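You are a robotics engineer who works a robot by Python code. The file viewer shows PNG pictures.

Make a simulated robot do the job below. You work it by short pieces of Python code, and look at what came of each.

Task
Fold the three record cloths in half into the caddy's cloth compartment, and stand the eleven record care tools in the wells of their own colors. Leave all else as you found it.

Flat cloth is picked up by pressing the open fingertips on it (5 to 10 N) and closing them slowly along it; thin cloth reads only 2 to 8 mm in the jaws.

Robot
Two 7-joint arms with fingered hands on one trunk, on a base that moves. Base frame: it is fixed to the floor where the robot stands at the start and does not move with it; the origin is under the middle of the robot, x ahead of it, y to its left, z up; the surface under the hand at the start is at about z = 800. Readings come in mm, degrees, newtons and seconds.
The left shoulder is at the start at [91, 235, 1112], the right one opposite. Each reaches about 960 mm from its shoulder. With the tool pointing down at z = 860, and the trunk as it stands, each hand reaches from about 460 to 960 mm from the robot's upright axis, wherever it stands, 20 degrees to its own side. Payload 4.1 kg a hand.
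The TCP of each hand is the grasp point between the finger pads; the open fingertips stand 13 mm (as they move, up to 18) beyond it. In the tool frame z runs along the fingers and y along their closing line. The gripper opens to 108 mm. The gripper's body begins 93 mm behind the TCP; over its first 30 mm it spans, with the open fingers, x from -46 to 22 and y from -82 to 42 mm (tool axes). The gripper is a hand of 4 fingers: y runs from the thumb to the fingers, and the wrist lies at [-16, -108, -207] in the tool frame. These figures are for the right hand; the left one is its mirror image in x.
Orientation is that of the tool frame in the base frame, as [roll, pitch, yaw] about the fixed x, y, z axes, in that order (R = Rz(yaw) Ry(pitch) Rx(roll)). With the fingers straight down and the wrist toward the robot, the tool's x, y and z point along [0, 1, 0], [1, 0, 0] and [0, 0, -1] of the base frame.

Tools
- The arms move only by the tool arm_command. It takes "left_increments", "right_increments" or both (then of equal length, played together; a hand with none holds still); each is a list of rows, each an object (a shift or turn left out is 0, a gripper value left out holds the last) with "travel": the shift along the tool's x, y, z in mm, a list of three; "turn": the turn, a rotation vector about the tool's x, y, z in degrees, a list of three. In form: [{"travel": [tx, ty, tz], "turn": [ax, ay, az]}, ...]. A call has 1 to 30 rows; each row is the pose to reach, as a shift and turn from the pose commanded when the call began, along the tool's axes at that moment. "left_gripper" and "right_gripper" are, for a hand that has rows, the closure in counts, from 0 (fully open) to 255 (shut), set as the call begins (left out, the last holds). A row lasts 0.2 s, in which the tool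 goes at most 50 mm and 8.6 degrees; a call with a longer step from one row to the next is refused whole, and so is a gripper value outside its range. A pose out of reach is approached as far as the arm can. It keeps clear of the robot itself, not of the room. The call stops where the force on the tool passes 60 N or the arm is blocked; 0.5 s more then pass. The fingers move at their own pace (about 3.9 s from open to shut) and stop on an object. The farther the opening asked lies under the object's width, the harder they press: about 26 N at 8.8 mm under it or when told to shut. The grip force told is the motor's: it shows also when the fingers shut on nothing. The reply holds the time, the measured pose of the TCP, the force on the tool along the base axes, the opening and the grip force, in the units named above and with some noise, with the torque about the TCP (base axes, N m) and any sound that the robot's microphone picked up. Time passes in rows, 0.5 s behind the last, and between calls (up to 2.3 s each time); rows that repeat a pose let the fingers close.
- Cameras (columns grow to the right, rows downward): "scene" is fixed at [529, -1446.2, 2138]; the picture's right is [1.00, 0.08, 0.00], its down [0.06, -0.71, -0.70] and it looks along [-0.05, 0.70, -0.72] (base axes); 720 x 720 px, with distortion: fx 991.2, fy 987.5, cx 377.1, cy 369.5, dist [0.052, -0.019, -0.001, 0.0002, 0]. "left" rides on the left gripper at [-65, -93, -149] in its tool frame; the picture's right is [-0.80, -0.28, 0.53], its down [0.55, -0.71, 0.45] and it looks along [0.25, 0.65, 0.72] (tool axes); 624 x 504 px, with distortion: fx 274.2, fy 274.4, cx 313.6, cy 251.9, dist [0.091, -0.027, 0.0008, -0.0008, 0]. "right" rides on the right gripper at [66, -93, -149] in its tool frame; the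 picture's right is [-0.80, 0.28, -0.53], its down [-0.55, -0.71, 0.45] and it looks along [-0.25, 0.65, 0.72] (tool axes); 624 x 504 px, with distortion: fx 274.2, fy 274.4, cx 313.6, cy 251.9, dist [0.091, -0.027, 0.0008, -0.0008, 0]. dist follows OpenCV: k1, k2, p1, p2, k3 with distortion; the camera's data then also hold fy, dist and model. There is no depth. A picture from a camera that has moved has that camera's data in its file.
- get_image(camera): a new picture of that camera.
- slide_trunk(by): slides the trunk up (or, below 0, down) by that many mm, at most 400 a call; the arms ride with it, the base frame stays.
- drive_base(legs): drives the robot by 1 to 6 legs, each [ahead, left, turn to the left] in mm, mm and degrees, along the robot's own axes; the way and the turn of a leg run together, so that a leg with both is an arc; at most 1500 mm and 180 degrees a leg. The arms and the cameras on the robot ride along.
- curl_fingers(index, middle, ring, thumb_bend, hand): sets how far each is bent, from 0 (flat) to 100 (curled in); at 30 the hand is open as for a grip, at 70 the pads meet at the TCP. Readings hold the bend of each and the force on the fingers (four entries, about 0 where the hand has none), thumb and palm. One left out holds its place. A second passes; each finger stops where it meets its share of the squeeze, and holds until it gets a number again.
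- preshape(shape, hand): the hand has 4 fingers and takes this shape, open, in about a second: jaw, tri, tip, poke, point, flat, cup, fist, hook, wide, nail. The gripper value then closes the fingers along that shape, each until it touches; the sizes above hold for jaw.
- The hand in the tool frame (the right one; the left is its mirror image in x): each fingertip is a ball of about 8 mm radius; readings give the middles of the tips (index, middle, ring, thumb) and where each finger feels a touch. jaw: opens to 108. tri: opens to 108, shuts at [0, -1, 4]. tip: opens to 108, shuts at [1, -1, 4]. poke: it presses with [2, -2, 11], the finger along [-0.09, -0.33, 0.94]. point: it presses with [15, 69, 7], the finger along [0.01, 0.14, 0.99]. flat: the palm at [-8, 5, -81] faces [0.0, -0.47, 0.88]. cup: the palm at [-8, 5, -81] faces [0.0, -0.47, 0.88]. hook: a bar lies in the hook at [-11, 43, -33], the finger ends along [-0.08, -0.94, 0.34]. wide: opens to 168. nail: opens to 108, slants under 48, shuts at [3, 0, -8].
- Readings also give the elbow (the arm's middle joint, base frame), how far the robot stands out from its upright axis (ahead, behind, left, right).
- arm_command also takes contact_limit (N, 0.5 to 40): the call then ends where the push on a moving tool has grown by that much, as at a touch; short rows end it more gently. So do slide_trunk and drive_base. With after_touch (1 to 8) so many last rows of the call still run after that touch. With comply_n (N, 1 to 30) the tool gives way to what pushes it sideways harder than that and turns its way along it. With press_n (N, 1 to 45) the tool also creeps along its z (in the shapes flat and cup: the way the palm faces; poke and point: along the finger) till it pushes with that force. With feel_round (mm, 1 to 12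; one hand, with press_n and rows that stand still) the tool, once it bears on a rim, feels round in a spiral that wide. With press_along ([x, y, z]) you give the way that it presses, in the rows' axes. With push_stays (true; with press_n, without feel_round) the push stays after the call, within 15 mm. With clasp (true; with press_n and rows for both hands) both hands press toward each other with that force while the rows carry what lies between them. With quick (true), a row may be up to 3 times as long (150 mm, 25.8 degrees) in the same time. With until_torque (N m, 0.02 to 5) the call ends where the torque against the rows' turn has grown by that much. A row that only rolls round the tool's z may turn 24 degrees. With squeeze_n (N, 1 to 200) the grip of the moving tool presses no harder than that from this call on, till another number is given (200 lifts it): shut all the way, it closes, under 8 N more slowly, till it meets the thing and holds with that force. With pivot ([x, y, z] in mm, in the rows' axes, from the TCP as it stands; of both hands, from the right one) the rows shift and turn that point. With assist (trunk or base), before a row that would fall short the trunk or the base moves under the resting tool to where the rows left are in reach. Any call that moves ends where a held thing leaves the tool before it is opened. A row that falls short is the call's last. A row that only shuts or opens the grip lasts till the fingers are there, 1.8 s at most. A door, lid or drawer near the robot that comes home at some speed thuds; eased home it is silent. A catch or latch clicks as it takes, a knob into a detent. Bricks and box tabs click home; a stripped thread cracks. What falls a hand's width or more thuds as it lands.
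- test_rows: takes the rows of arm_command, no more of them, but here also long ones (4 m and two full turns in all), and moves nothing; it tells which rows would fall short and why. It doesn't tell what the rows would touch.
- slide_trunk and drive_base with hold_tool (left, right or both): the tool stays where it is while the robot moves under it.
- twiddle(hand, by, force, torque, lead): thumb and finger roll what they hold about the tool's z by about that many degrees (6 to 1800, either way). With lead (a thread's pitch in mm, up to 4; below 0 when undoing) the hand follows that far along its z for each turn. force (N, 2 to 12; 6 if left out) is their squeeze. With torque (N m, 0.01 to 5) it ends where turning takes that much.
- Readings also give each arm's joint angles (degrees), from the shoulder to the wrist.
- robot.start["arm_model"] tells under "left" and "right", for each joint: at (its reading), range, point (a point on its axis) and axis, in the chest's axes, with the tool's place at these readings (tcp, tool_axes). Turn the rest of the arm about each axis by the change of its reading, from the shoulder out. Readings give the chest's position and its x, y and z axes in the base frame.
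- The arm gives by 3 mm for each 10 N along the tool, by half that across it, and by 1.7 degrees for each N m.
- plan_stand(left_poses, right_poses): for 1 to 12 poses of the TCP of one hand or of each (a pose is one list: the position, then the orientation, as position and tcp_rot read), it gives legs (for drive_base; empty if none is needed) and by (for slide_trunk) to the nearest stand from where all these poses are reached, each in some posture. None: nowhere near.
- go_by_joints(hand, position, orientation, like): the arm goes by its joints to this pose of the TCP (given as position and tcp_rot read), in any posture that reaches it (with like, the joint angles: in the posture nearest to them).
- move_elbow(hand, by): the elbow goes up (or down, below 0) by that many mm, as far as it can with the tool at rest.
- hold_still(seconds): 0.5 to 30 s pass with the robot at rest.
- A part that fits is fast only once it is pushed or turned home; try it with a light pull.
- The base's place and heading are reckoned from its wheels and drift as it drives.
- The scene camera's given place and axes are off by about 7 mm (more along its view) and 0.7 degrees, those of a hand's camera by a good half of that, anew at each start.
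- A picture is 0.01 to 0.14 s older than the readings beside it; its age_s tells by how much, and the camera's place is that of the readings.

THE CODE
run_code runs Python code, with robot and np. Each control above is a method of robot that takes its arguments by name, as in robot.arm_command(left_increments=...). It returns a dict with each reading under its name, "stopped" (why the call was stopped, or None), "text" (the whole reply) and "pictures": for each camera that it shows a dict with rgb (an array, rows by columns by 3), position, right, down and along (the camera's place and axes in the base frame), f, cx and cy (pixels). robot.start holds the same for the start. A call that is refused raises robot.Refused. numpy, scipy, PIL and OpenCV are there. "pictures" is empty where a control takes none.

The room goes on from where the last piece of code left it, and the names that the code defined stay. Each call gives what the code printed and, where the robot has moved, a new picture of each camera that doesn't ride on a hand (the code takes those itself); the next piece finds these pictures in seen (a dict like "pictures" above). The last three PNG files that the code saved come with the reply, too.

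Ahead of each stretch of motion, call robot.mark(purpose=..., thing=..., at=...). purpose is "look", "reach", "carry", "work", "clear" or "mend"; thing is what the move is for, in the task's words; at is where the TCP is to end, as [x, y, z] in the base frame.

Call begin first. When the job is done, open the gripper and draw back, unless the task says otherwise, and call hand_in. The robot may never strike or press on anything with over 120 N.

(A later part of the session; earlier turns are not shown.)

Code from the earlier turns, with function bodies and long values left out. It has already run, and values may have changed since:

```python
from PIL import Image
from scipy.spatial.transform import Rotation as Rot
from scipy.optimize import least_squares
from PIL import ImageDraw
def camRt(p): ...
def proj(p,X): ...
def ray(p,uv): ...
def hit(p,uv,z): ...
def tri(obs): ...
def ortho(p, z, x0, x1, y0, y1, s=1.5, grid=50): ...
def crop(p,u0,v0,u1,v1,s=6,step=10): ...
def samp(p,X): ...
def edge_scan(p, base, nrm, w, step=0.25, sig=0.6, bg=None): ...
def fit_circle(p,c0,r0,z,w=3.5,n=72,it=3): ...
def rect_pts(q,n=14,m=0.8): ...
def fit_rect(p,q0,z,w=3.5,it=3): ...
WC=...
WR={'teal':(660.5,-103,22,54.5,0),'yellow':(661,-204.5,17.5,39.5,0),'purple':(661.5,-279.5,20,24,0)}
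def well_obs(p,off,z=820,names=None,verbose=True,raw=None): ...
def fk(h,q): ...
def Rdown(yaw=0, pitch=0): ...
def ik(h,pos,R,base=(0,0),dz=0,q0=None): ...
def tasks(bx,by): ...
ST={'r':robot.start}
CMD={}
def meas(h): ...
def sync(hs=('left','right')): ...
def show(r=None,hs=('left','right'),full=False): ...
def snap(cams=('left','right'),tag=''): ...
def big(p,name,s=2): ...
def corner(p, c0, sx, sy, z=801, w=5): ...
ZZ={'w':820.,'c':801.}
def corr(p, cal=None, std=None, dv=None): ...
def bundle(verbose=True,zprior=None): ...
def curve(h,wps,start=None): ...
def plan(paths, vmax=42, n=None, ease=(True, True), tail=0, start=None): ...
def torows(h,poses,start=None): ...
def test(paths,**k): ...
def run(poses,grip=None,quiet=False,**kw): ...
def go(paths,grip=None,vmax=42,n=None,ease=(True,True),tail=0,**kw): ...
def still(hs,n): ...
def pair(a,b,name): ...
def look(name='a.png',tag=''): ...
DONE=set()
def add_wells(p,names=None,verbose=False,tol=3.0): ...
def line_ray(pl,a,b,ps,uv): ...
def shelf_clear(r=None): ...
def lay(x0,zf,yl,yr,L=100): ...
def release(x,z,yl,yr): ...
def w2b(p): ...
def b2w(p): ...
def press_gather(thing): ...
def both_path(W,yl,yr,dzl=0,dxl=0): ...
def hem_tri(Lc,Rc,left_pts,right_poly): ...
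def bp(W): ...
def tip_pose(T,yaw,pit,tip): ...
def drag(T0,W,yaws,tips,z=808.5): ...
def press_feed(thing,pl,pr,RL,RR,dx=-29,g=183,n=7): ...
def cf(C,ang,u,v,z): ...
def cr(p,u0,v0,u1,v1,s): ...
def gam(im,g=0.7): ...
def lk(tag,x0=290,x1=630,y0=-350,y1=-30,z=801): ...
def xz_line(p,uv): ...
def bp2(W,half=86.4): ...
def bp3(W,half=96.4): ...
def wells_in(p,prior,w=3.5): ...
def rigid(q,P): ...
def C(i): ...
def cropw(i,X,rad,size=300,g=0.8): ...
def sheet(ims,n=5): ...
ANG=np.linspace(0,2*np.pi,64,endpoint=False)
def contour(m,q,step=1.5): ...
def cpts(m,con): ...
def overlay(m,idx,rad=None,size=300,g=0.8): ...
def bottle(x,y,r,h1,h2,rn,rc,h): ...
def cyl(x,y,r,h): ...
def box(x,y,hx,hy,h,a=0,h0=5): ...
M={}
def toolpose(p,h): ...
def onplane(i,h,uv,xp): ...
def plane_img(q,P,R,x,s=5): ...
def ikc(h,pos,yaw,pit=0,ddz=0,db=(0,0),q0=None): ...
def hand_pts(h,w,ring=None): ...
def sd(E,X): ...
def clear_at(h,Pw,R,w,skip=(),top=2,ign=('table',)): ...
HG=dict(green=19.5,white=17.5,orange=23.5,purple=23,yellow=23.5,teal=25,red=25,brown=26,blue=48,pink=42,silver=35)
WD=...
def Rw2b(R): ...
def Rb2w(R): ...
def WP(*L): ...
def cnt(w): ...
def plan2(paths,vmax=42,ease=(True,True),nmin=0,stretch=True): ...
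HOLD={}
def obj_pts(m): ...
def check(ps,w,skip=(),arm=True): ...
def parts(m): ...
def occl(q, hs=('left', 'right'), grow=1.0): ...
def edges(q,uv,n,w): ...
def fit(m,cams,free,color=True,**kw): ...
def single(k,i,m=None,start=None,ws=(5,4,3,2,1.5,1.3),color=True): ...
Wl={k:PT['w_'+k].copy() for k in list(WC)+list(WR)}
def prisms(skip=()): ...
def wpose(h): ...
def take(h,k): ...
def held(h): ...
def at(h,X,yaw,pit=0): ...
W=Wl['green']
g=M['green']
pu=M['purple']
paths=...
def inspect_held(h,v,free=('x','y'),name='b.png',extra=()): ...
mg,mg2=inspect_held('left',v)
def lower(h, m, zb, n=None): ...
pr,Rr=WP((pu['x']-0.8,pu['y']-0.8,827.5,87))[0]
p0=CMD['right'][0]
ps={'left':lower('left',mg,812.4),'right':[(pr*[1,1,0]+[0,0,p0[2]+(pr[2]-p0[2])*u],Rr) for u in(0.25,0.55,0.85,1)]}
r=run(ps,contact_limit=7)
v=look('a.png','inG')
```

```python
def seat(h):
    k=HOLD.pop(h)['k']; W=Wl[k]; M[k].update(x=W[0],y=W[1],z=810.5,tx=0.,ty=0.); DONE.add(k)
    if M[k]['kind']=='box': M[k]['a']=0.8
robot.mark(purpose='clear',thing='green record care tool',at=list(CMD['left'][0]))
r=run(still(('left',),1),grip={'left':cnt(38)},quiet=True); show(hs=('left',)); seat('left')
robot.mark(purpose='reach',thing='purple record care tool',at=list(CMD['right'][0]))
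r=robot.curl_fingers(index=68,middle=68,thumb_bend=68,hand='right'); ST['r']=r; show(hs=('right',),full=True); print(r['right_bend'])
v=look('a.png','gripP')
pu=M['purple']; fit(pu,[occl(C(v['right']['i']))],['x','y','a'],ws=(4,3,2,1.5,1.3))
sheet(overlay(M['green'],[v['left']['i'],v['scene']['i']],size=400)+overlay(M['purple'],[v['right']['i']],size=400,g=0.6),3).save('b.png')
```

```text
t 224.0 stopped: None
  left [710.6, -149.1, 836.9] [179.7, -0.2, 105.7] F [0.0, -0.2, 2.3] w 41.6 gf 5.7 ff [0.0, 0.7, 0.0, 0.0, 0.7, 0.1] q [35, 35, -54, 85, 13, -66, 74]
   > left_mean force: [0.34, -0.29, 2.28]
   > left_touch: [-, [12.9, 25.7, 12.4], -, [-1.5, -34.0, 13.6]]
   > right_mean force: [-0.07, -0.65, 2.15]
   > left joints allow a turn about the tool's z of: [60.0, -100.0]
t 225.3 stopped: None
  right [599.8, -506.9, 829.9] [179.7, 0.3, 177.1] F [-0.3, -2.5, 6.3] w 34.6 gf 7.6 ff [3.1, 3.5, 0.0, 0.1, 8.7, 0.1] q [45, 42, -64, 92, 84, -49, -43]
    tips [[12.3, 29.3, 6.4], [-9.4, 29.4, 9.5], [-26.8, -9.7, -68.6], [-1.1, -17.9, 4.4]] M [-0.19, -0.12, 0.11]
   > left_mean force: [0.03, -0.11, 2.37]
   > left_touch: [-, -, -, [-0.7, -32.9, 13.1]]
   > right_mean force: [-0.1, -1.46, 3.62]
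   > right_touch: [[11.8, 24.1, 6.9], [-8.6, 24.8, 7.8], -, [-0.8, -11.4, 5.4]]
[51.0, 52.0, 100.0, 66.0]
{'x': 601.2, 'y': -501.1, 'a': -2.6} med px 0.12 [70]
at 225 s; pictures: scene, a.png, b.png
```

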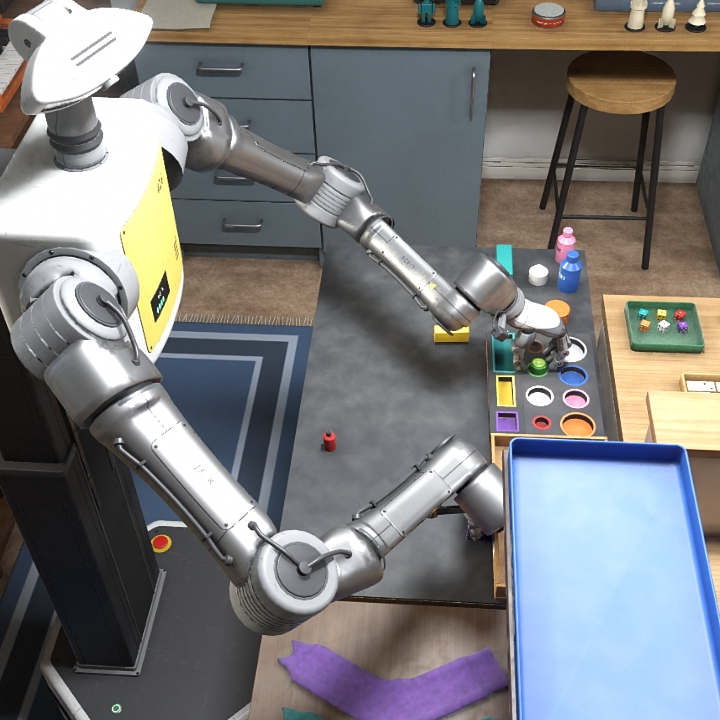

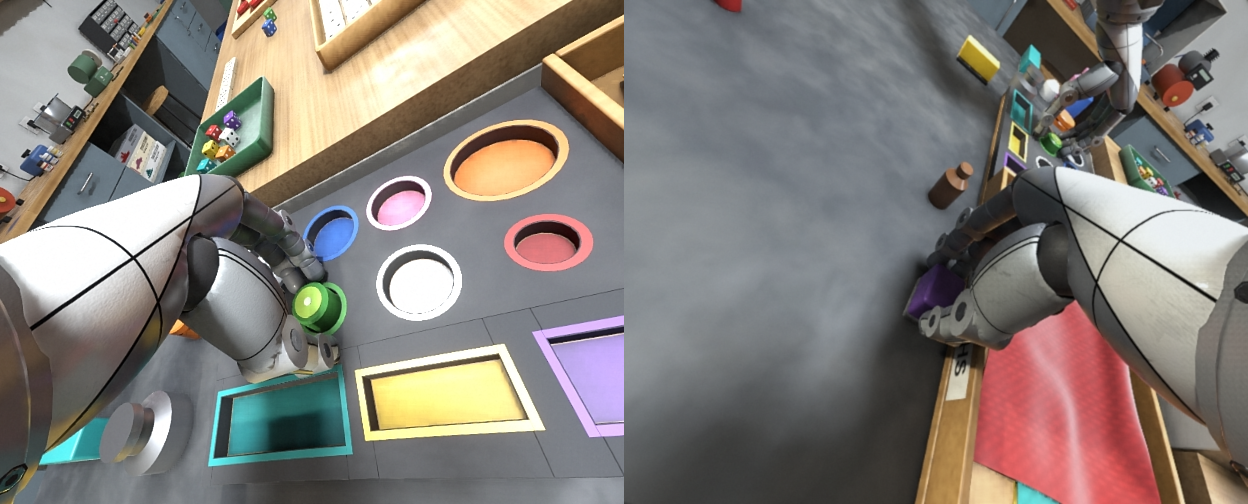

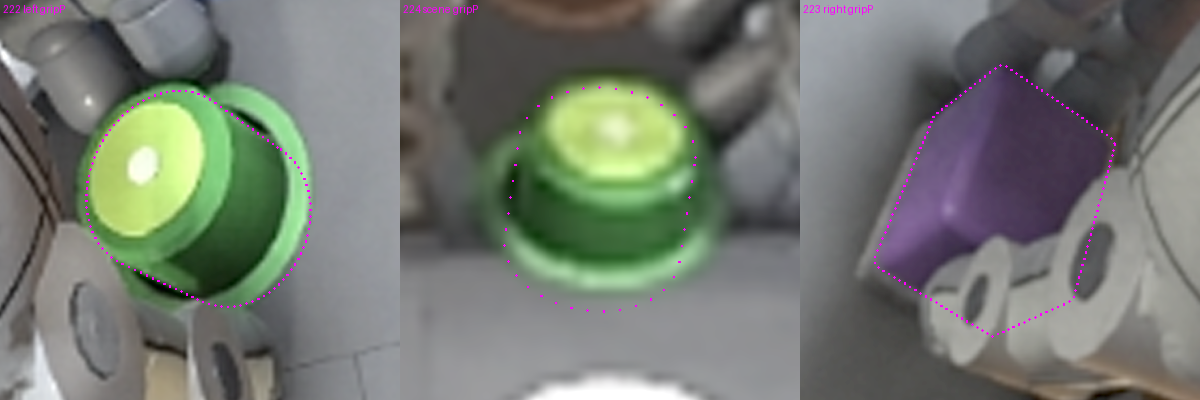

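```python
take('right','purple'); sync(('left',))
pu=M['purple']; W=Wl['purple']; t_=M['teal']; yw=87.1+0.8-pu['a']; P0=wpose('left')[0]
paths={'left':WP((P0[0],P0[1],860,15),(692,-70,892,10),(662,105,892,2),(t_['x'],t_['y'],860,0.5),(t_['x'],t_['y'],804+HG['teal'],0.5)),
       'right':[at('right',(pu['x']-0.5,pu['y']+1,816),87.1),at('right',(598,-475,838),87.5),at('right',(606,-410,862),88.5),at('right',(648,-298,858),yw),at('right',(W[0],W[1],842),yw),at('right',(W[0],W[1],829),yw)]}
ps=plan2(paths,vmax=38); ok=check(ps,{'left':46,'right':36})
```

```text
right purple in hand [-0.3  7.1 29.9]
left 13 rows; hand [('green', (6.8, 1)), ('caddy', (7.6, 1)), ('white', (7.6, 13)), ('teal', (7.7, 13))] held []
   joints end [ 28  63 -53  75  52 -29  30] margin 47 shelf 476
right 13 rows; hand [('comp', (-11.3, 1)), ('nearwall', (-10.9, 1)), ('sidewall', (10.8, 13)), ('table', (19.2, 1))] held [('caddy', (5.8, 13)), ('nearwall', (10.5, 1)), ('comp', (11.7, 1))]
   joints end [ 60  13 -66  63  85 -52 -42] margin 36 shelf 74
   every row is in reach
at 225 s; pictures: scene
```

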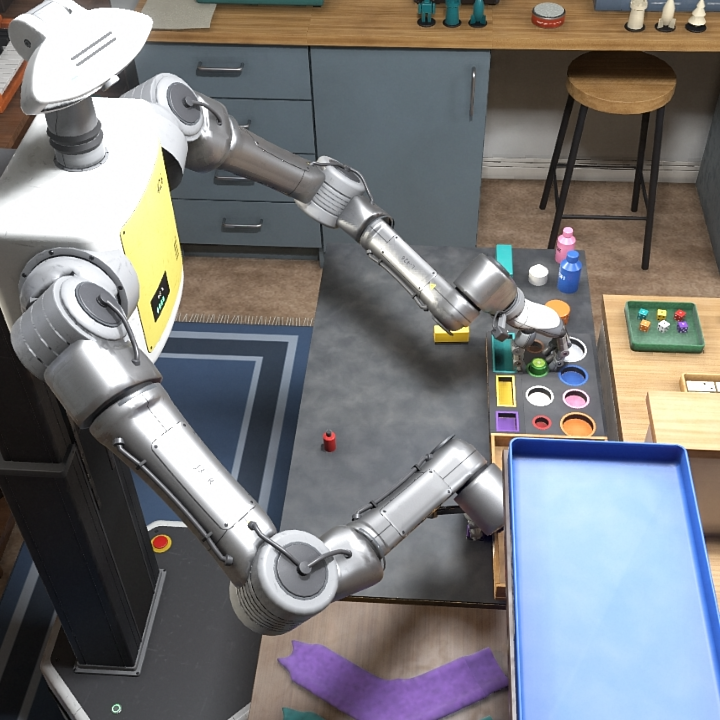

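```python
paths['right']=[at('right',(pu['x']-4,pu['y']+2,814),87.1),at('right',(580,-476,836),87.3),at('right',(582,-425,863),88),at('right',(640,-310,862),yw),at('right',(W[0],W[1],843),yw),at('right',(W[0],W[1],829),yw)]
ps=plan2(paths,vmax=36); ok=check(ps,{'left':46,'right':36})
if ok:
    robot.mark(purpose='carry',thing='purple record care tool',at=list(ps['right'][-1][0]))
    r=run(ps,grip={'left':cnt(46)}); print(shelf_clear())
    v=look('a.png','hoverP')
    mp,mp2=inspect_held('right',v)
    sheet(overlay(M['teal'],[v['left']['i'],v['scene']['i']],size=400),2).save('c.png')
```

```text
left 13 rows; hand [('green', (6.8, 1)), ('caddy', (7.6, 1)), ('white', (7.6, 13)), ('teal', (7.7, 13))] held []
   joints end [ 28  63 -53  75  52 -29  30] margin 47 shelf 476
right 13 rows; hand [('nearwall', (-11.5, 1)), ('comp', (-10.9, 1)), ('sidewall', (10.8, 13)), ('table', (19.2, 1))] held [('caddy', (5.8, 13)), ('nearwall', (11.2, 1)), ('comp', (12.4, 1))]
   joints end [ 60  13 -65  63  84 -53 -42] margin 36 shelf 83
   every row is in reach
  err left [-0.7 -0.1 -0.7] [-0.2 -0.1  0.1]
  err right [-0.4  1.7 -0.3] [-0.   0.1  0.1]
t 229.2 stopped: None
  left [656.6, 157.4, 828.3] [179.9, 0.2, 90.5] F [-0.3, -0.1, -0.1] w 45.1 gf 0.1 ff [0.1, 0.1, 0.0, 0.0, 0.0, 0.0] q [26, 63, -51, 78, 50, -29, 32]
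  right [654.1, -285.3, 858.6] [180.0, -0.1, -179.5] F [0.2, -0.7, -0.4] w 34.3 gf 7.7 ff [4.0, 3.8, 0.1, 0.0, 7.7, 0.0] q [59, 14, -65, 66, 82, -52, -40]
   > right_touch: [[11.8, 25.3, 7.0], [-8.7, 23.9, 8.3], -, [-1.4, -11.1, 4.8]]
   > left joints allow a turn about the tool's z of: [10.0, -120.0]
   > right joints allow a turn about the tool's z of: [130.0, -20.0]
137
{'x': 654.0, 'y': -279.3, 'a': 0.9} med px 0.10 [77]
{'x': 653.8, 'y': -280.9, 'a': -0.2, 'tx': -6.6, 'ty': 1.8} med px 0.11 [75]
expected [ 654.5 -279.5  828.7] seen-expected [-0.4  0.2] seen-well [-0.9  1.9] a 0.9
at 229 s; pictures: scene, a.png, b.png, c.png
```

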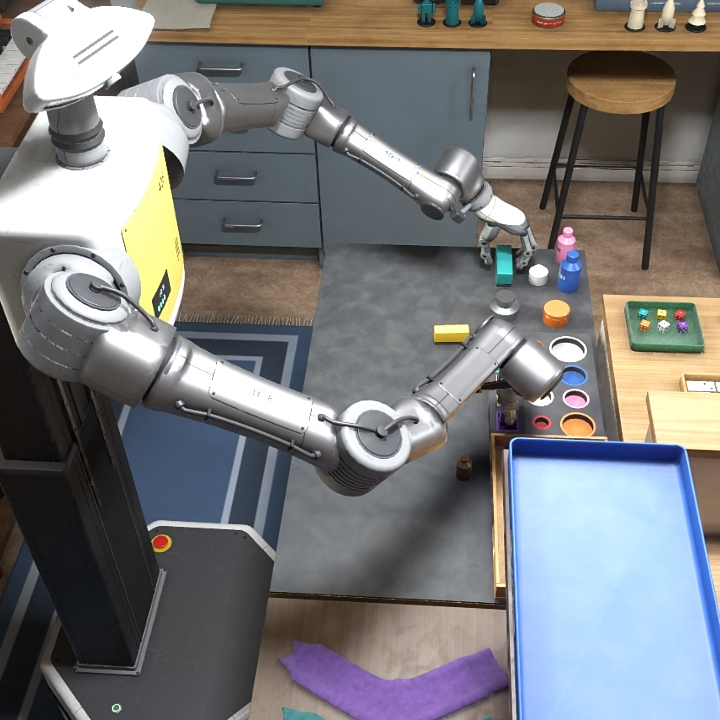

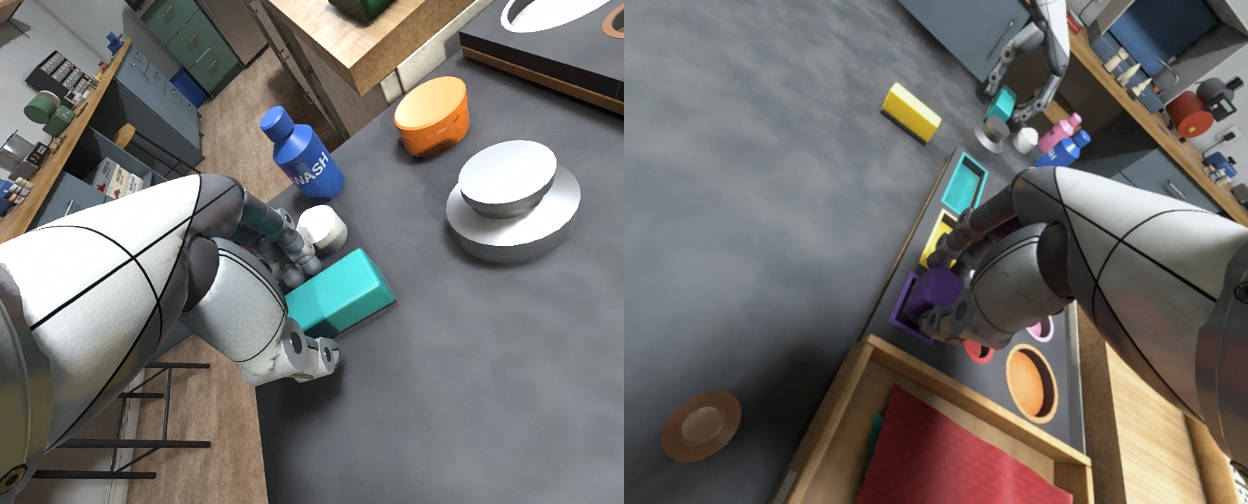

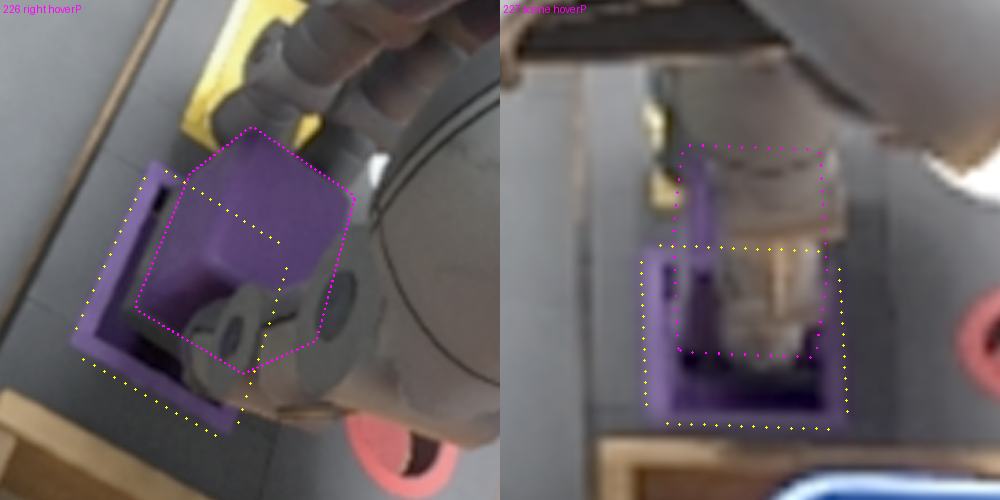

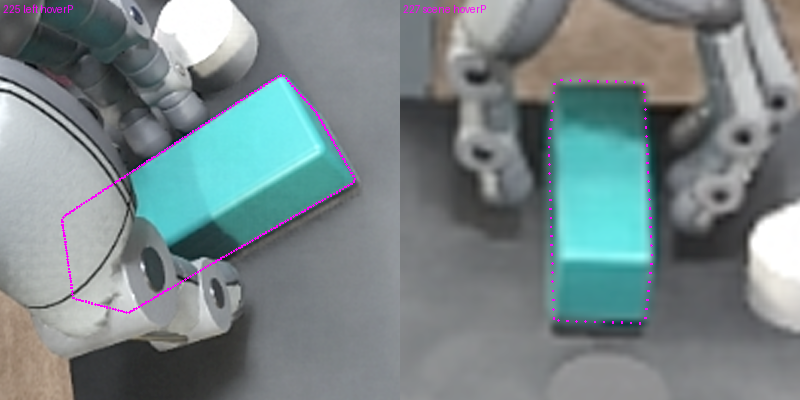

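```python
mp['y']-=0.5
ps={'right':lower('right',mp,811.6)}; ps['left']=[CMD['left']]*4
robot.mark(purpose='carry',thing='purple record care tool',at=list(ps['right'][-1][0]))
r=run(ps,grip={'left':cnt(30.6-12)},contact_limit=7,squeeze_n=12); show(hs=('left',),full=True)
v=look('a.png','inP')
t_=M['teal']; fit(t_,[occl(C(v['left']['i'])),C(v['scene']['i'])],['x','y','a'],ws=(4,3,2,1.5,1.3))
sheet(overlay(held('right'),[v['right']['i'],v['scene']['i']],size=380,g=0.6)+overlay(M['teal'],[v['left']['i'],v['scene']['i']],size=380),4).save('b.png'); print(held('right')['z'])
```

```text
err right [-0.2  2.1  8.4] [-0.   0.1  0.2]
  err left [-0.5 -0.9 -0.2] [-0.2 -0.1  0.1]
t 230.5 stopped: stopped in row 4 (right hand): the force on the tool changed by as much as was asked; the commanded pose now lies on the row's line, as far along as the tool got
  right [655.1, -286.3, 850.3] [180.0, -0.1, -179.5] F [0.5, 0.0, 0.3] w 34.6 gf 7.9 ff [3.9, 3.8, 0.0, 0.0, 7.7, 0.1] q [59, 13, -65, 64, 82, -52, -41]
  left [656.8, 156.6, 828.8] [179.9, 0.2, 90.5] F [-1.7, 0.1, -0.3] w 27.8 gf 11.5 ff [5.6, 3.8, 1.4, 0.0, 10.9, 0.0] q [26, 63, -51, 78, 50, -29, 32]
   > left_touch: [[-9.1, 16.2, 3.8], [10.6, 16.1, 3.9], [26.7, 14.6, 0.1], [1.0, -16.5, 2.9]]
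   > right_touch: [[12.6, 25.9, 6.8], [-7.8, 24.8, 8.8], -, [-0.1, -11.0, 4.6]]
   > left joints allow a turn about the tool's z of: [10.0, -120.0]
   > right joints allow a turn about the tool's z of: [130.0, -20.0]
   > stopped in row 4 (right hand): the force on the tool changed by as much as was asked; the commanded pose now lies on the row's line, as far along as the tool got
t 230.5 stopped: stopped in row 4 (right hand): the force on the tool changed by as much as was asked; the commanded pose now lies on the row's line, as far along as the tool got
  left [656.8, 156.6, 828.8] [179.9, 0.2, 90.5] F [-1.7, 0.1, -0.3] w 27.8 gf 11.5 ff [5.6, 3.8, 1.4, 0.0, 10.9, 0.0] q [26, 63, -51, 78, 50, -29, 32]
    tips [[-7.9, 21.7, 3.6], [8.9, 22.0, 3.4], [27.7, 20.8, -0.7], [1.1, -22.1, 3.2]] M [-0.06, -0.04, -0.04]
   > left_touch: [[-9.1, 16.2, 3.8], [10.6, 16.1, 3.9], [26.7, 14.6, 0.1], [1.0, -16.5, 2.9]]
   > right_touch: [[12.6, 25.9, 6.8], [-7.8, 24.8, 8.8], -, [-0.1, -11.0, 4.6]]
   > left joints allow a turn about the tool's z of: [10.0, -120.0]
   > right joints allow a turn about the tool's z of: [130.0, -20.0]
   > stopped in row 4 (right hand): the force on the tool changed by as much as was asked; the commanded pose now lies on the row's line, as far along as the tool got
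{'x': 657.8, 'y': 155.7, 'a': 1.9} med px 0.10 [142, 73]
820.3599140813471
at 231 s; pictures: scene, a.png, b.png
```

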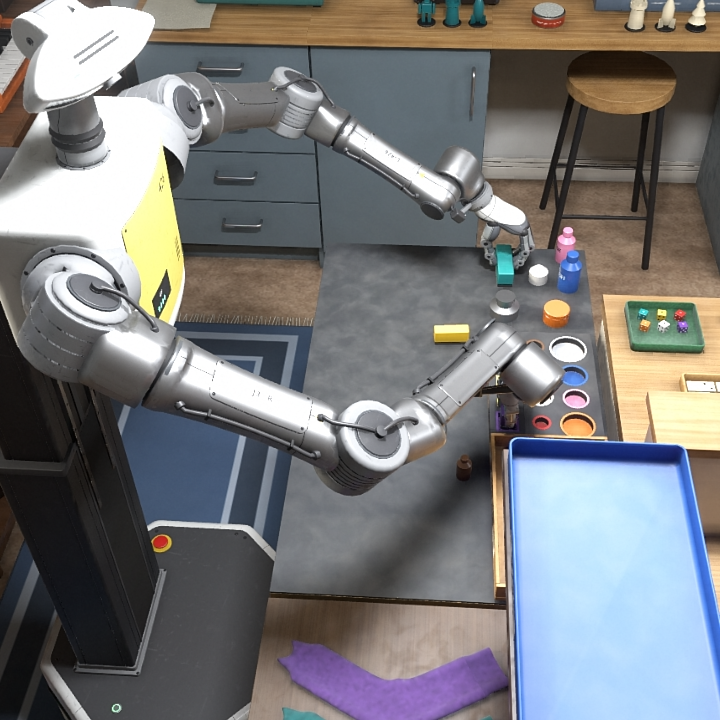

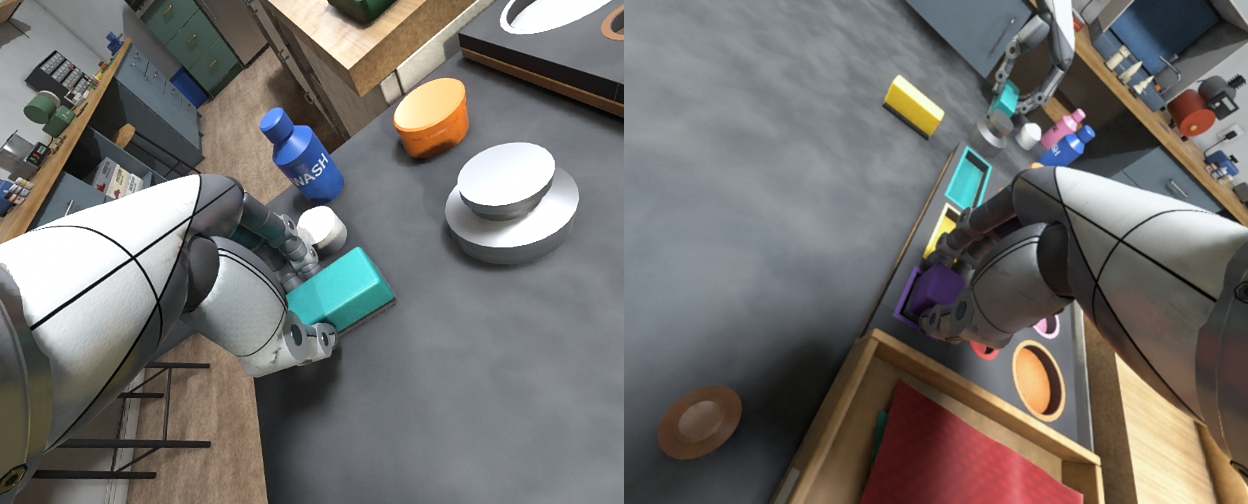

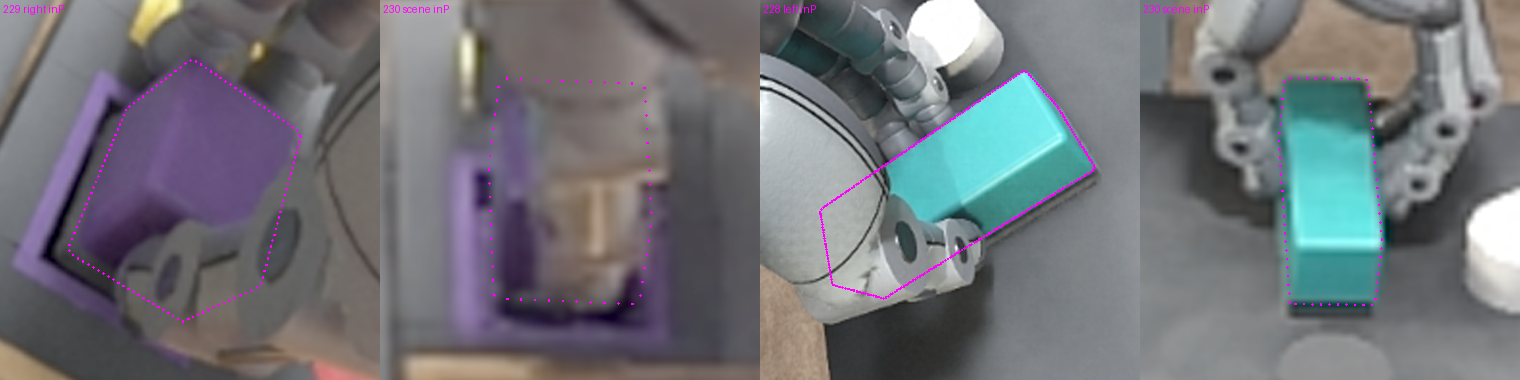

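```python
mp,mp2=inspect_held('right',v)
q=C(v['right']['i'])
pair(gam(ortho(q,822.9,625,685,-312,-250,s=12,grid=10),0.5),gam(ortho(C(v['scene']['i']),822.9,625,685,-312,-250,s=12,grid=10),0.5),'c.png')
print(ST['r']['text'])
```

```text
{'x': 655.3, 'y': -279.2, 'a': 2.5} med px 0.11 [74]
{'x': 655.2, 'y': -281.2, 'a': 0.6, 'tx': -8.8, 'ty': 0.9} med px 0.12 [75]
expected [ 655.5 -280.5  820.4] seen-expected [-0.2  1.2] seen-well [0.4 1.9] a 2.5
time: 230.5
left_position: [656.8, 156.6, 828.8]
left_tcp_rot: [179.9, 0.2, 90.5]
left_ft_force: [-1.7, 0.1, -0.3]
left_moment: [-0.06, -0.04, -0.04]
left_grip_width: 27.8
left_grip_force: 11.5
left_shape: jaw
left_bend: [60.0, 60.0, 60.0, 60.0]
left_finger forces: [5.6, 3.8, 1.4, 0.0, 10.9, 0.0]
left_fingertips: [[-7.9, 21.7, 3.6], [8.9, 22.0, 3.4], [27.7, 20.8, -0.7], [1.1, -22.1, 3.2]]
left_touch: [[-9.1, 16.2, 3.8], [10.6, 16.1, 3.9], [26.7, 14.6, 0.1], [1.0, -16.5, 2.9]]
left_joint angles: [26.2, 63.2, -50.7, 77.6, 49.7, -29.0, 32.1]
left_elbow: [223.0, 168.0, 1171.0]
right_position: [655.1, -286.3, 850.3]
right_tcp_rot: [180.0, -0.1, -179.5]
right_ft_force: [0.5, 0.0, 0.3]
right_moment: [0.01, 0.02, 0.12]
right_grip_width: 34.6
right_grip_force: 7.9
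right_shape: fingers
right_bend: [50.0, 50.0, 100.0, 66.0]
right_finger forces: [3.9, 3.8, 0.0, 0.0, 7.7, 0.1]
right_fingertips: [[12.4, 30.9, 8.2], [-9.8, 30.8, 9.0], [-26.8, -9.7, -68.6], [-0.3, -18.1, 3.7]]
right_touch: [[12.6, 25.9, 6.8], [-7.8, 24.8, 8.8], -, [-0.1, -11.0, 4.6]]
right_joint angles: [58.6, 12.9, -65.1, 64.1, 82.1, -52.2, -41.4]
right_elbow: [421.0, -627.0, 1142.0]
left joints allow a turn about the tool's z of: [10.0, -120.0]
right joints allow a turn about the tool's z of: [130.0, -20.0]
trunk travel left (down, up): [-834.0, 106.0]
robot x, y, heading: [1.5, -393.3, 0.1]
stands out: [720.0, 290.0, 640.0, 320.0]
chest position: [13.7, -387.7, 1332.2]
chest axes: [[1.0, 0.001, -0.0093], [-0.0011, 1.0, -0.0023], [0.0093, 0.0023, 1.0]]
stopped in row 4 (right hand): the force on the tool changed by as much as was asked; the commanded pose now lies on the row's line, as far along as the tool got
at 231 s; pictures: b.png, c.png
```

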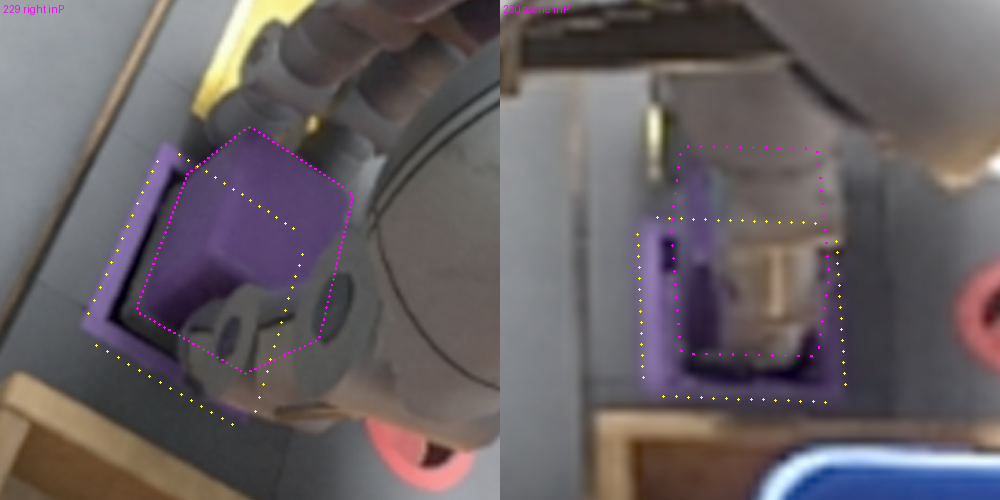

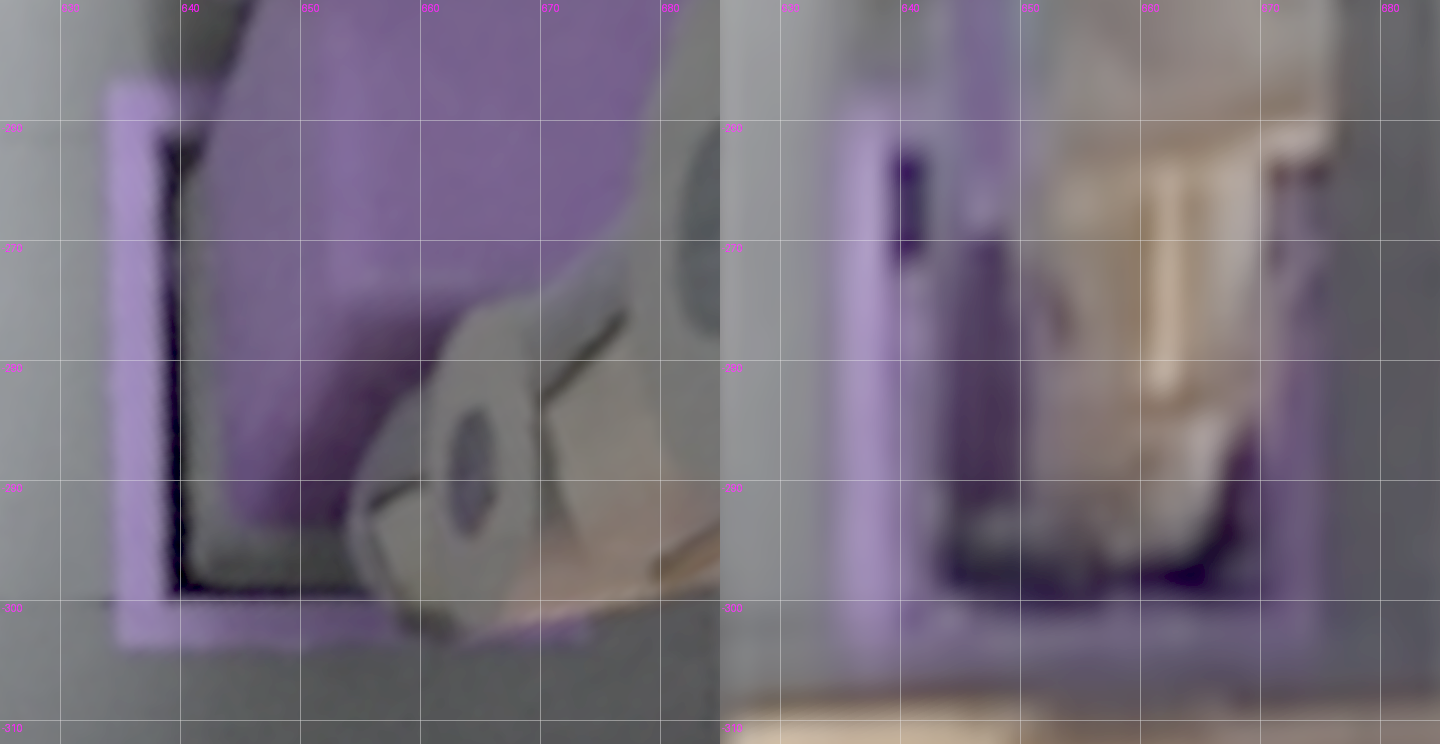

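```python
sync(); p,R=CMD['right']
ps={'right':[(p+np.array([-0.3,-0.4,-8.3*u]),R) for u in(0.35,0.7,1)]}
r=run(ps,contact_limit=9); print(held('right')['z'])
v=look('a.png','inP2')
q=C(v['right']['i'])
pair(gam(ortho(q,822.9,625,685,-312,-250,s=12,grid=10),0.5),gam(ortho(C(v['scene']['i']),822.9,625,685,-312,-250,s=12,grid=10),0.5),'c.png')
```

```text
err right [-0.1  0.2  0.9] [ 0.1 -0.1  0.1]
t 231.6 stopped: None
  right [654.7, -286.5, 842.9] [179.9, 0.0, -179.4] F [-0.3, 2.0, 0.9] w 34.3 gf 8.0 ff [4.5, 4.8, 0.1, 0.0, 6.7, 0.0] q [58, 12, -65, 63, 82, -52, -43]
   > left_touch: [[-8.0, 16.5, 4.5], [10.5, 16.1, 4.6], [26.8, 15.3, 0.0], [2.0, -16.2, 2.8]]
   > right_touch: [[11.3, 26.7, 7.1], [-7.9, 25.4, 7.4], -, [-0.2, -9.8, 5.0]]
   > right joints allow a turn about the tool's z of: [120.0, -20.0]
812.9728369141783
at 232 s; pictures: scene, a.png, c.png
```

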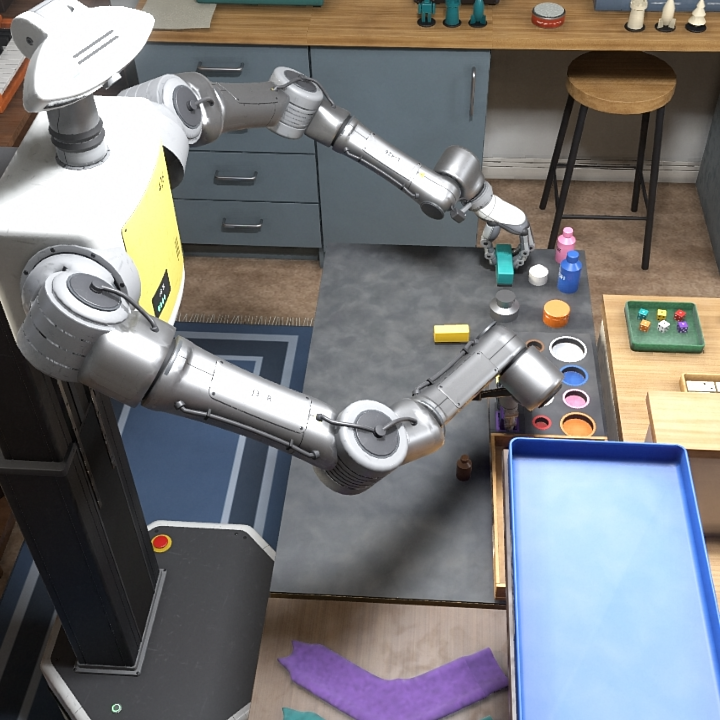

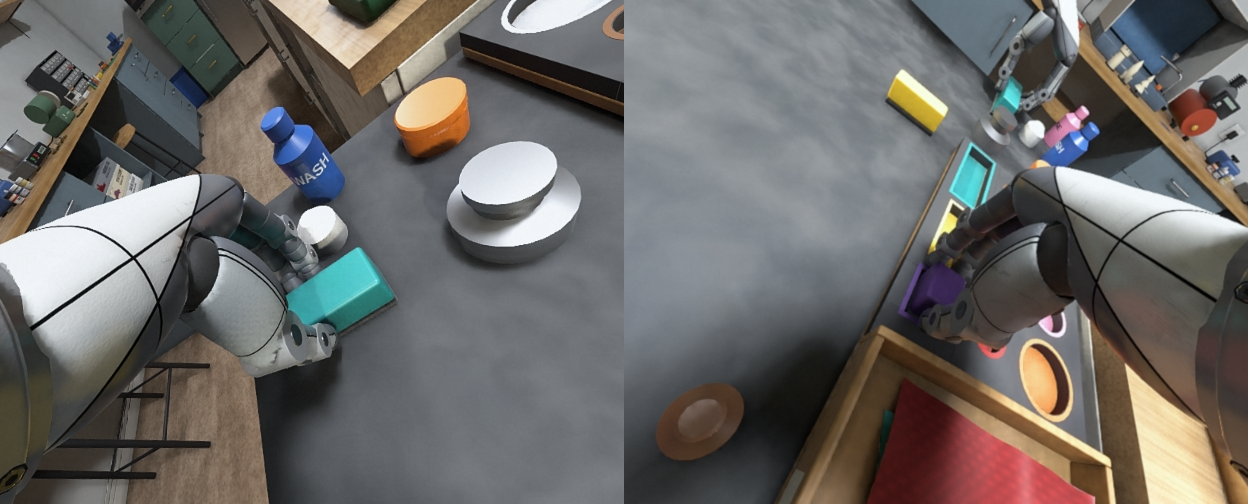

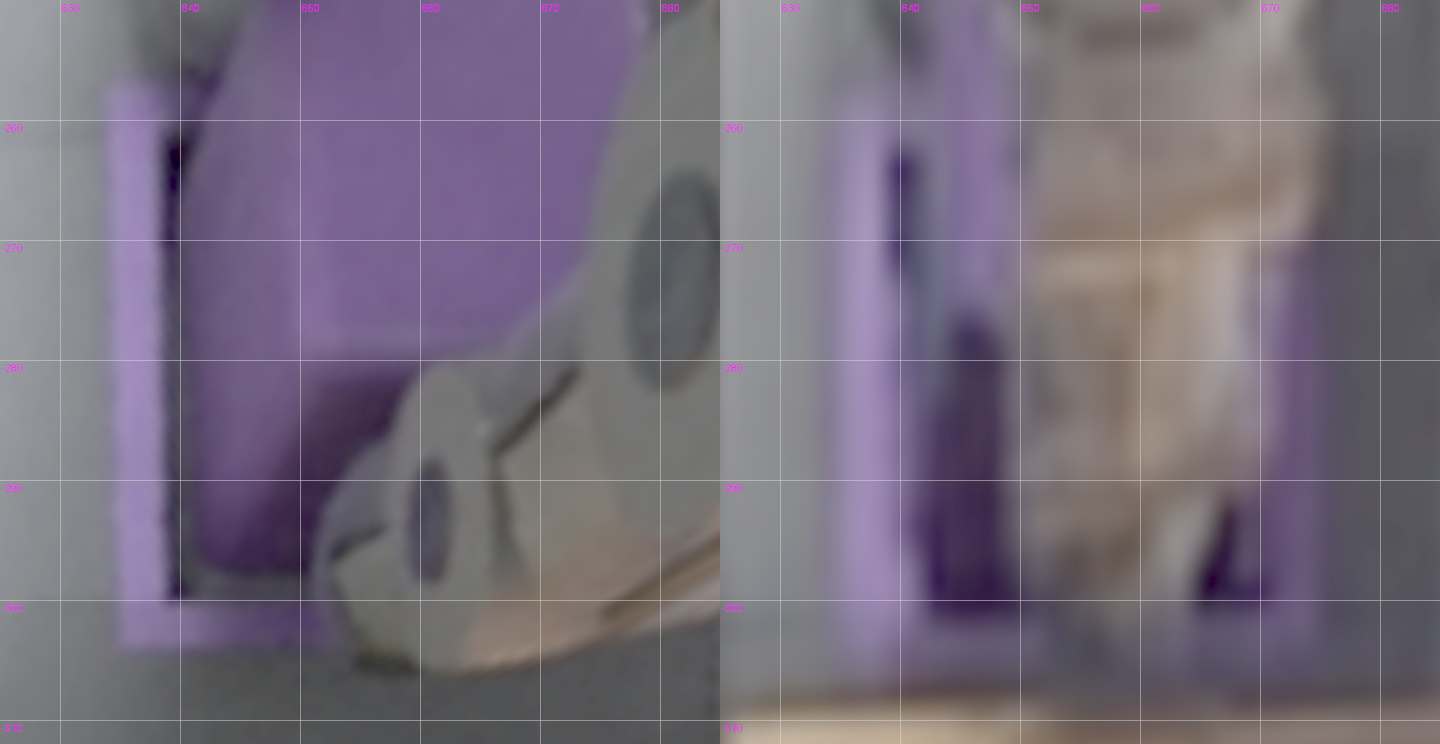

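```python
robot.mark(purpose='clear',thing='purple record care tool',at=list(CMD['right'][0]))
r=robot.curl_fingers(index=45,middle=45,thumb_bend=58,hand='right'); ST['r']=r; show(hs=('right',),full=True); seat('right')
cp=np.array(ST['r']['chest position'])
for yaw in (0,30,45,60,75,90):
    q0=ST['r']['right_joint angles']
    q,e,m,J=ikc('right',(M['red']['x'],M['red']['y'],829),yaw,q0=q0); q2,e2,m2,_=ikc('right',(715,-280,840),yaw,q0=q0)
    print(yaw,np.round(q).astype(int),'e%.0f m%.0f'%(e,m),np.round(J[3]),np.round(q2).astype(int),'e%.0f m%.0f'%(e2,m2),clear_at('right',(715,-280,839.5),Rdown(yaw),26,skip=('red',),top=3))
v=look('a.png','relP')
sheet(overlay(M['purple'],[v['right']['i'],v['scene']['i']],size=400,g=0.6),2).save('b.png')
```

```text
t 233.7 stopped: None
  right [654.8, -288.7, 843.0] [-179.9, 0.0, -179.5] F [-1.1, 1.2, 2.1] w 54.3 gf 0.7 ff [0.1, 0.0, 0.0, 0.1, 1.8, 0.1] q [58, 13, -65, 63, 82, -52, -42]
    tips [[9.5, 40.8, 4.7], [-9.4, 40.6, 5.2], [-26.8, -9.7, -68.6], [-2.9, -27.5, 3.0]] M [-0.04, -0.22, 0.11]
   > left_mean force: [-1.67, -0.47, -0.13]
   > left_touch: [[-7.7, 15.8, 4.0], [9.2, 15.6, 3.8], [27.4, 14.6, 0.0], [1.5, -16.0, 3.2]]
   > right_mean force: [-0.5, 0.81, 0.91]
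   > right_touch: [-, -, -, [-2.2, -36.8, 0.7]]
0 [  1   7 -71 111 -32 -92  67] e0 m23 [  91. -642.  944.] [ 53  -1 -65  53  12 -63  73] e0 m22 [(4.5, 'caddy'), (6.8, 'sidewall'), (9.8, 'comp')]
30 [  5  16 -71 119 -16 -78  44] e0 m25 [ 118. -700.  953.] [ 49   2 -56  58  22 -52  33] e0 m25 [(4.5, 'caddy'), (16.1, 'purple'), (21.2, 'sidewall')]
45 [ 11  22 -73 121  -5 -73  37] e0 m23 [ 161. -735.  969.] [ 52   5 -57  58  38 -47  13] e0 m28 [(4.5, 'caddy'), (16.8, 'sidewall'), (20.0, 'comp')]
60 [ 13  23 -70 123   8 -68  20] e0 m21 [ 172. -746.  975.] [ 58   7 -63  54  61 -43  -8] e0 m30 [(4.5, 'caddy'), (13.1, 'sidewall'), (16.4, 'comp')]
75 [ 17  26 -69 123  21 -66   6] e0 m21 [ 202. -758.  989.] [ 63   4 -64  43  83 -46 -39] e0 m27 [(4.5, 'caddy'), (10.9, 'sidewall'), (14.2, 'comp')]
90 [ 21  26 -68 122  36 -66 -10] e0 m22 [ 230. -760. 1001.] [ 68  -4 -52  21  91 -57 -70] e9 m19 [(4.5, 'caddy'), (10.3, 'sidewall'), (13.6, 'comp')]
at 234 s; pictures: scene, a.png, b.png
```

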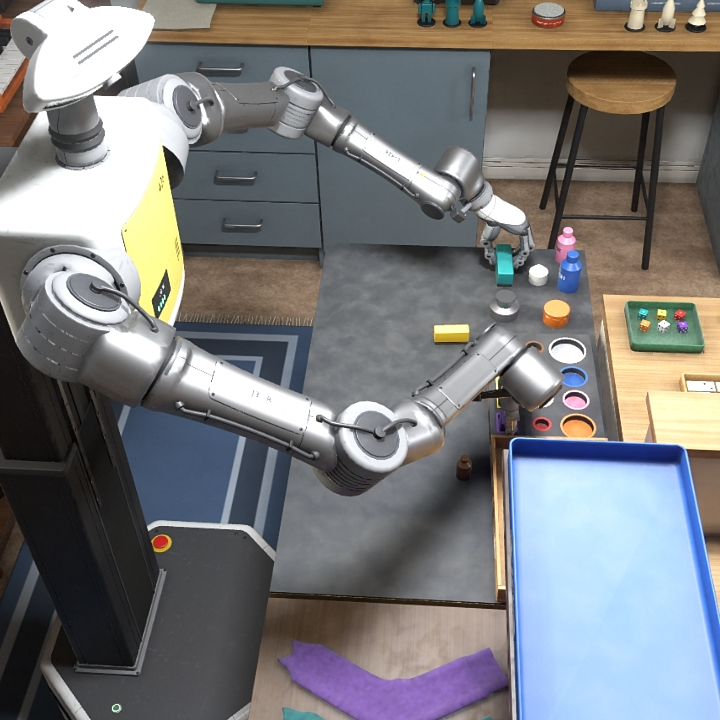

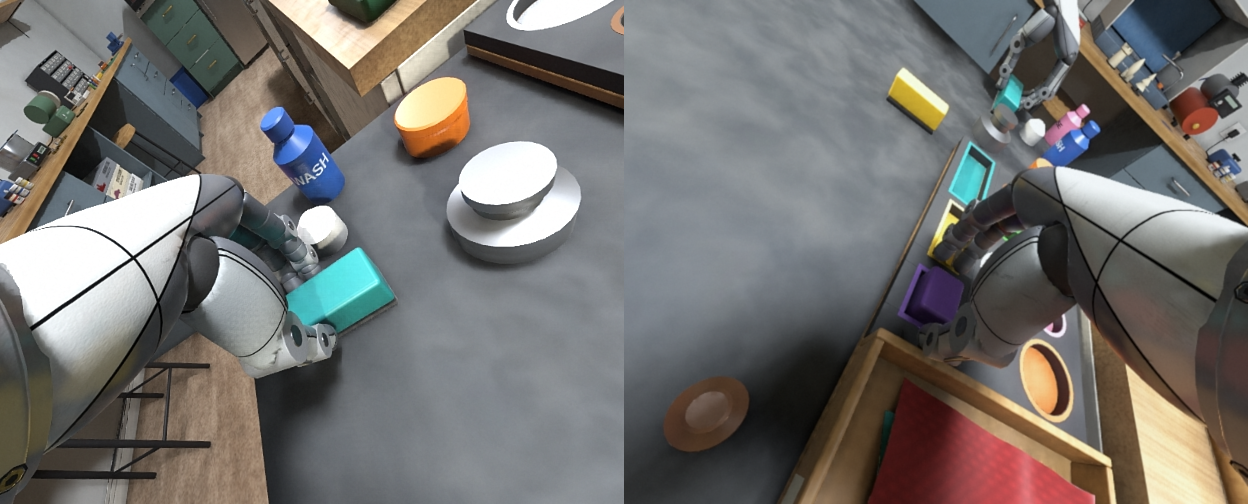

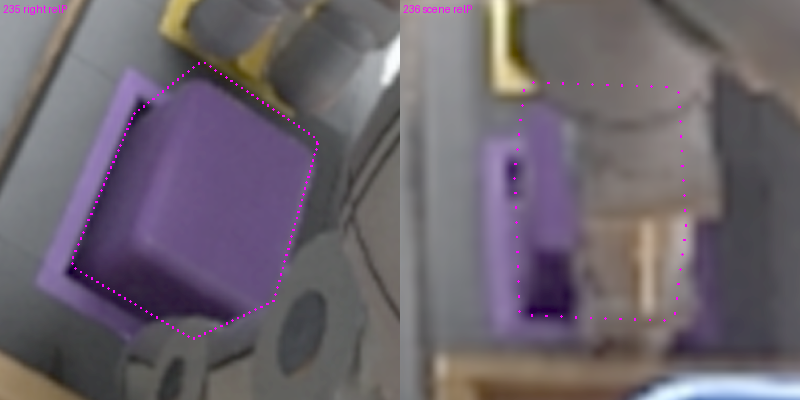

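```python
W0={k:w.copy() for k,w in Wl.items()}; RGc=np.zeros(3)
def refit(views,apply=True,verbose=True):
    global RGc
    A=[];B=[];wt=[];names=[]
    for p in views:
        q=C(p['i']); z=ZZ['w']
        for k in list(WC)+list(WR):
            if k in DONE: continue
            c0=Wl[k][:2]
            if k in WC:
                r0=WC[k][2]-0.3; f=fit_circle(q,c0,r0,z)
                if f is None: continue
                c,rr,e=f; N=np.c_[np.cos(ANG),np.sin(ANG),0*ANG]; t,g,ok=edge_scan(q,np.r_[c,z]+N*rr,N,2.5); dim=abs(rr-r0)
            else:
                q0=np.array(WR[k],float); q0[:2]=c0; q0[2:4]-=0.2; q0[4]=np.radians(0.8+RGc[2]); f=fit_rect(q,q0,z)
                if f is None: continue
                c=f[0][:2]; Bp,N=rect_pts(f[0]); t,g,ok=edge_scan(q,np.c_[Bp,np.full(len(Bp),z)],np.c_[N,0*N[:,0]],2.5); dim=np.abs(f[0][2:4]-q0[2:4]).max()
            if np.mean((np.abs(t)<0.9)&ok&(g>6))>0.84 and dim<0.9: A.append(W0[k][:2]); B.append(c); names.append(p['cam'][0]+':'+k)
    if len(A)<2: print('too few wells',names,[np.round(b-rigid(RGc,a),1).tolist() for a,b in zip(A,B)]); return
    A=np.array(A);B=np.array(B); s=least_squares(lambda x:np.r_[(rigid(x,A)-B).ravel(),0.5*(x[2]-RGc[2])],RGc,loss='soft_l1',f_scale=0.4)
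    if verbose: print('caddy',np.round(s.x,2),'was',np.round(RGc,2),{n:np.round(d,1).tolist() for n,d in zip(names,B-rigid(s.x,A))})
    if apply:
        RGc=s.x
        for k in Wl:
            Wl[k][:2]=rigid(RGc,W0[k][:2])
            if k in DONE: M[k].update(x=Wl[k][0],y=Wl[k][1])
refit([v['scene'],v['right']]); print({k:np.round(Wl[k]-W0[k],1)[:2].tolist() for k in Wl})
```

```text
caddy [-0.52 -3.25  0.35] was [0. 0. 0.] {'s:red': [0.4, -0.3], 's:silver': [0.0, -0.4], 's:blue': [0.1, -0.0], 's:pink': [0.4, -0.2], 'r:orange': [-0.4, 1.0], 'r:teal': [-0.9, 0.9]}
{'brown': [-1.2, -3.2], 'green': [-0.8, -3.2], 'white': [-0.4, -3.2], 'red': [-0.0, -3.2], 'silver': [-1.2, -2.8], 'blue': [-0.8, -2.8], 'pink': [-0.4, -2.8], 'orange': [-0.0, -2.8], 'teal': [-1.1, -3.5], 'yellow': [-0.5, -3.5], 'purple': [-0.0, -3.5]}
at 234 s; pictures: none, as the robot has not moved
```

```python
v=look('a.png','resume')
Image.fromarray(v['scene']['rgb']).save('b.png')
print({k:(round(m['x'],1),round(m['y'],1)) for k,m in M.items()})
print(CMD['left'][0],CMD['right'][0],wpose('left')[0],wpose('right')[0])
print(WD,HG,WC,WR)
```

```text
{'blue': (786.0, 114.9), 'pink': (782.9, 204.7), 'orange': (756.4, 14.6), 'white': (726.2, 134.4), 'silver': (655.2, 28.3), 'teal': (657.8, 155.7), 'green': (np.float64(711.8), np.float64(-151.4)), 'brown': (580.2, -388.6), 'red': (347.1, -341.4), 'purple': (np.float64(654.9), np.float64(-284.7)), 'yellow': (553.0, -56.1)}
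[656.8 156.6 828.8] [ 654.8 -286.7  842. ] [656.30917699 156.11842138 828.8       ] [ 655.00836194 -289.98462488  843.        ]
{'green': 29.4, 'white': 38.4, 'orange': 48.8, 'purple': 35.6, 'yellow': 21, 'teal': 30.6, 'red': 20.6, 'brown': 24.8, 'blue': 41.8, 'pink': 36.2, 'silver': 38} {'green': 19.5, 'white': 17.5, 'orange': 23.5, 'purple': 23, 'yellow': 23.5, 'teal': 25, 'red': 25, 'brown': 26, 'blue': 48, 'pink': 42, 'silver': 35} {'brown': (719, -84, 18.5), 'green': (722, -145, 21.5), 'white': (722, -214, 25.5), 'red': (722, -279, 17), 'silver': (783, -88, 35.5), 'blue': (787, -158, 27.5), 'pink': (787, -217, 24.5), 'orange': (786, -282, 31.5)} {'teal': (660.5, -103, 22, 54.5, np.float64(0.015707963267948967)), 'yellow': (661, -204.5, 17.5, 39.5, np.float64(0.015707963267948967)), 'purple': (661.5, -279.5, 20, 24, np.float64(0.015707963267948967))}
at 234 s; pictures: a.png, b.png
```

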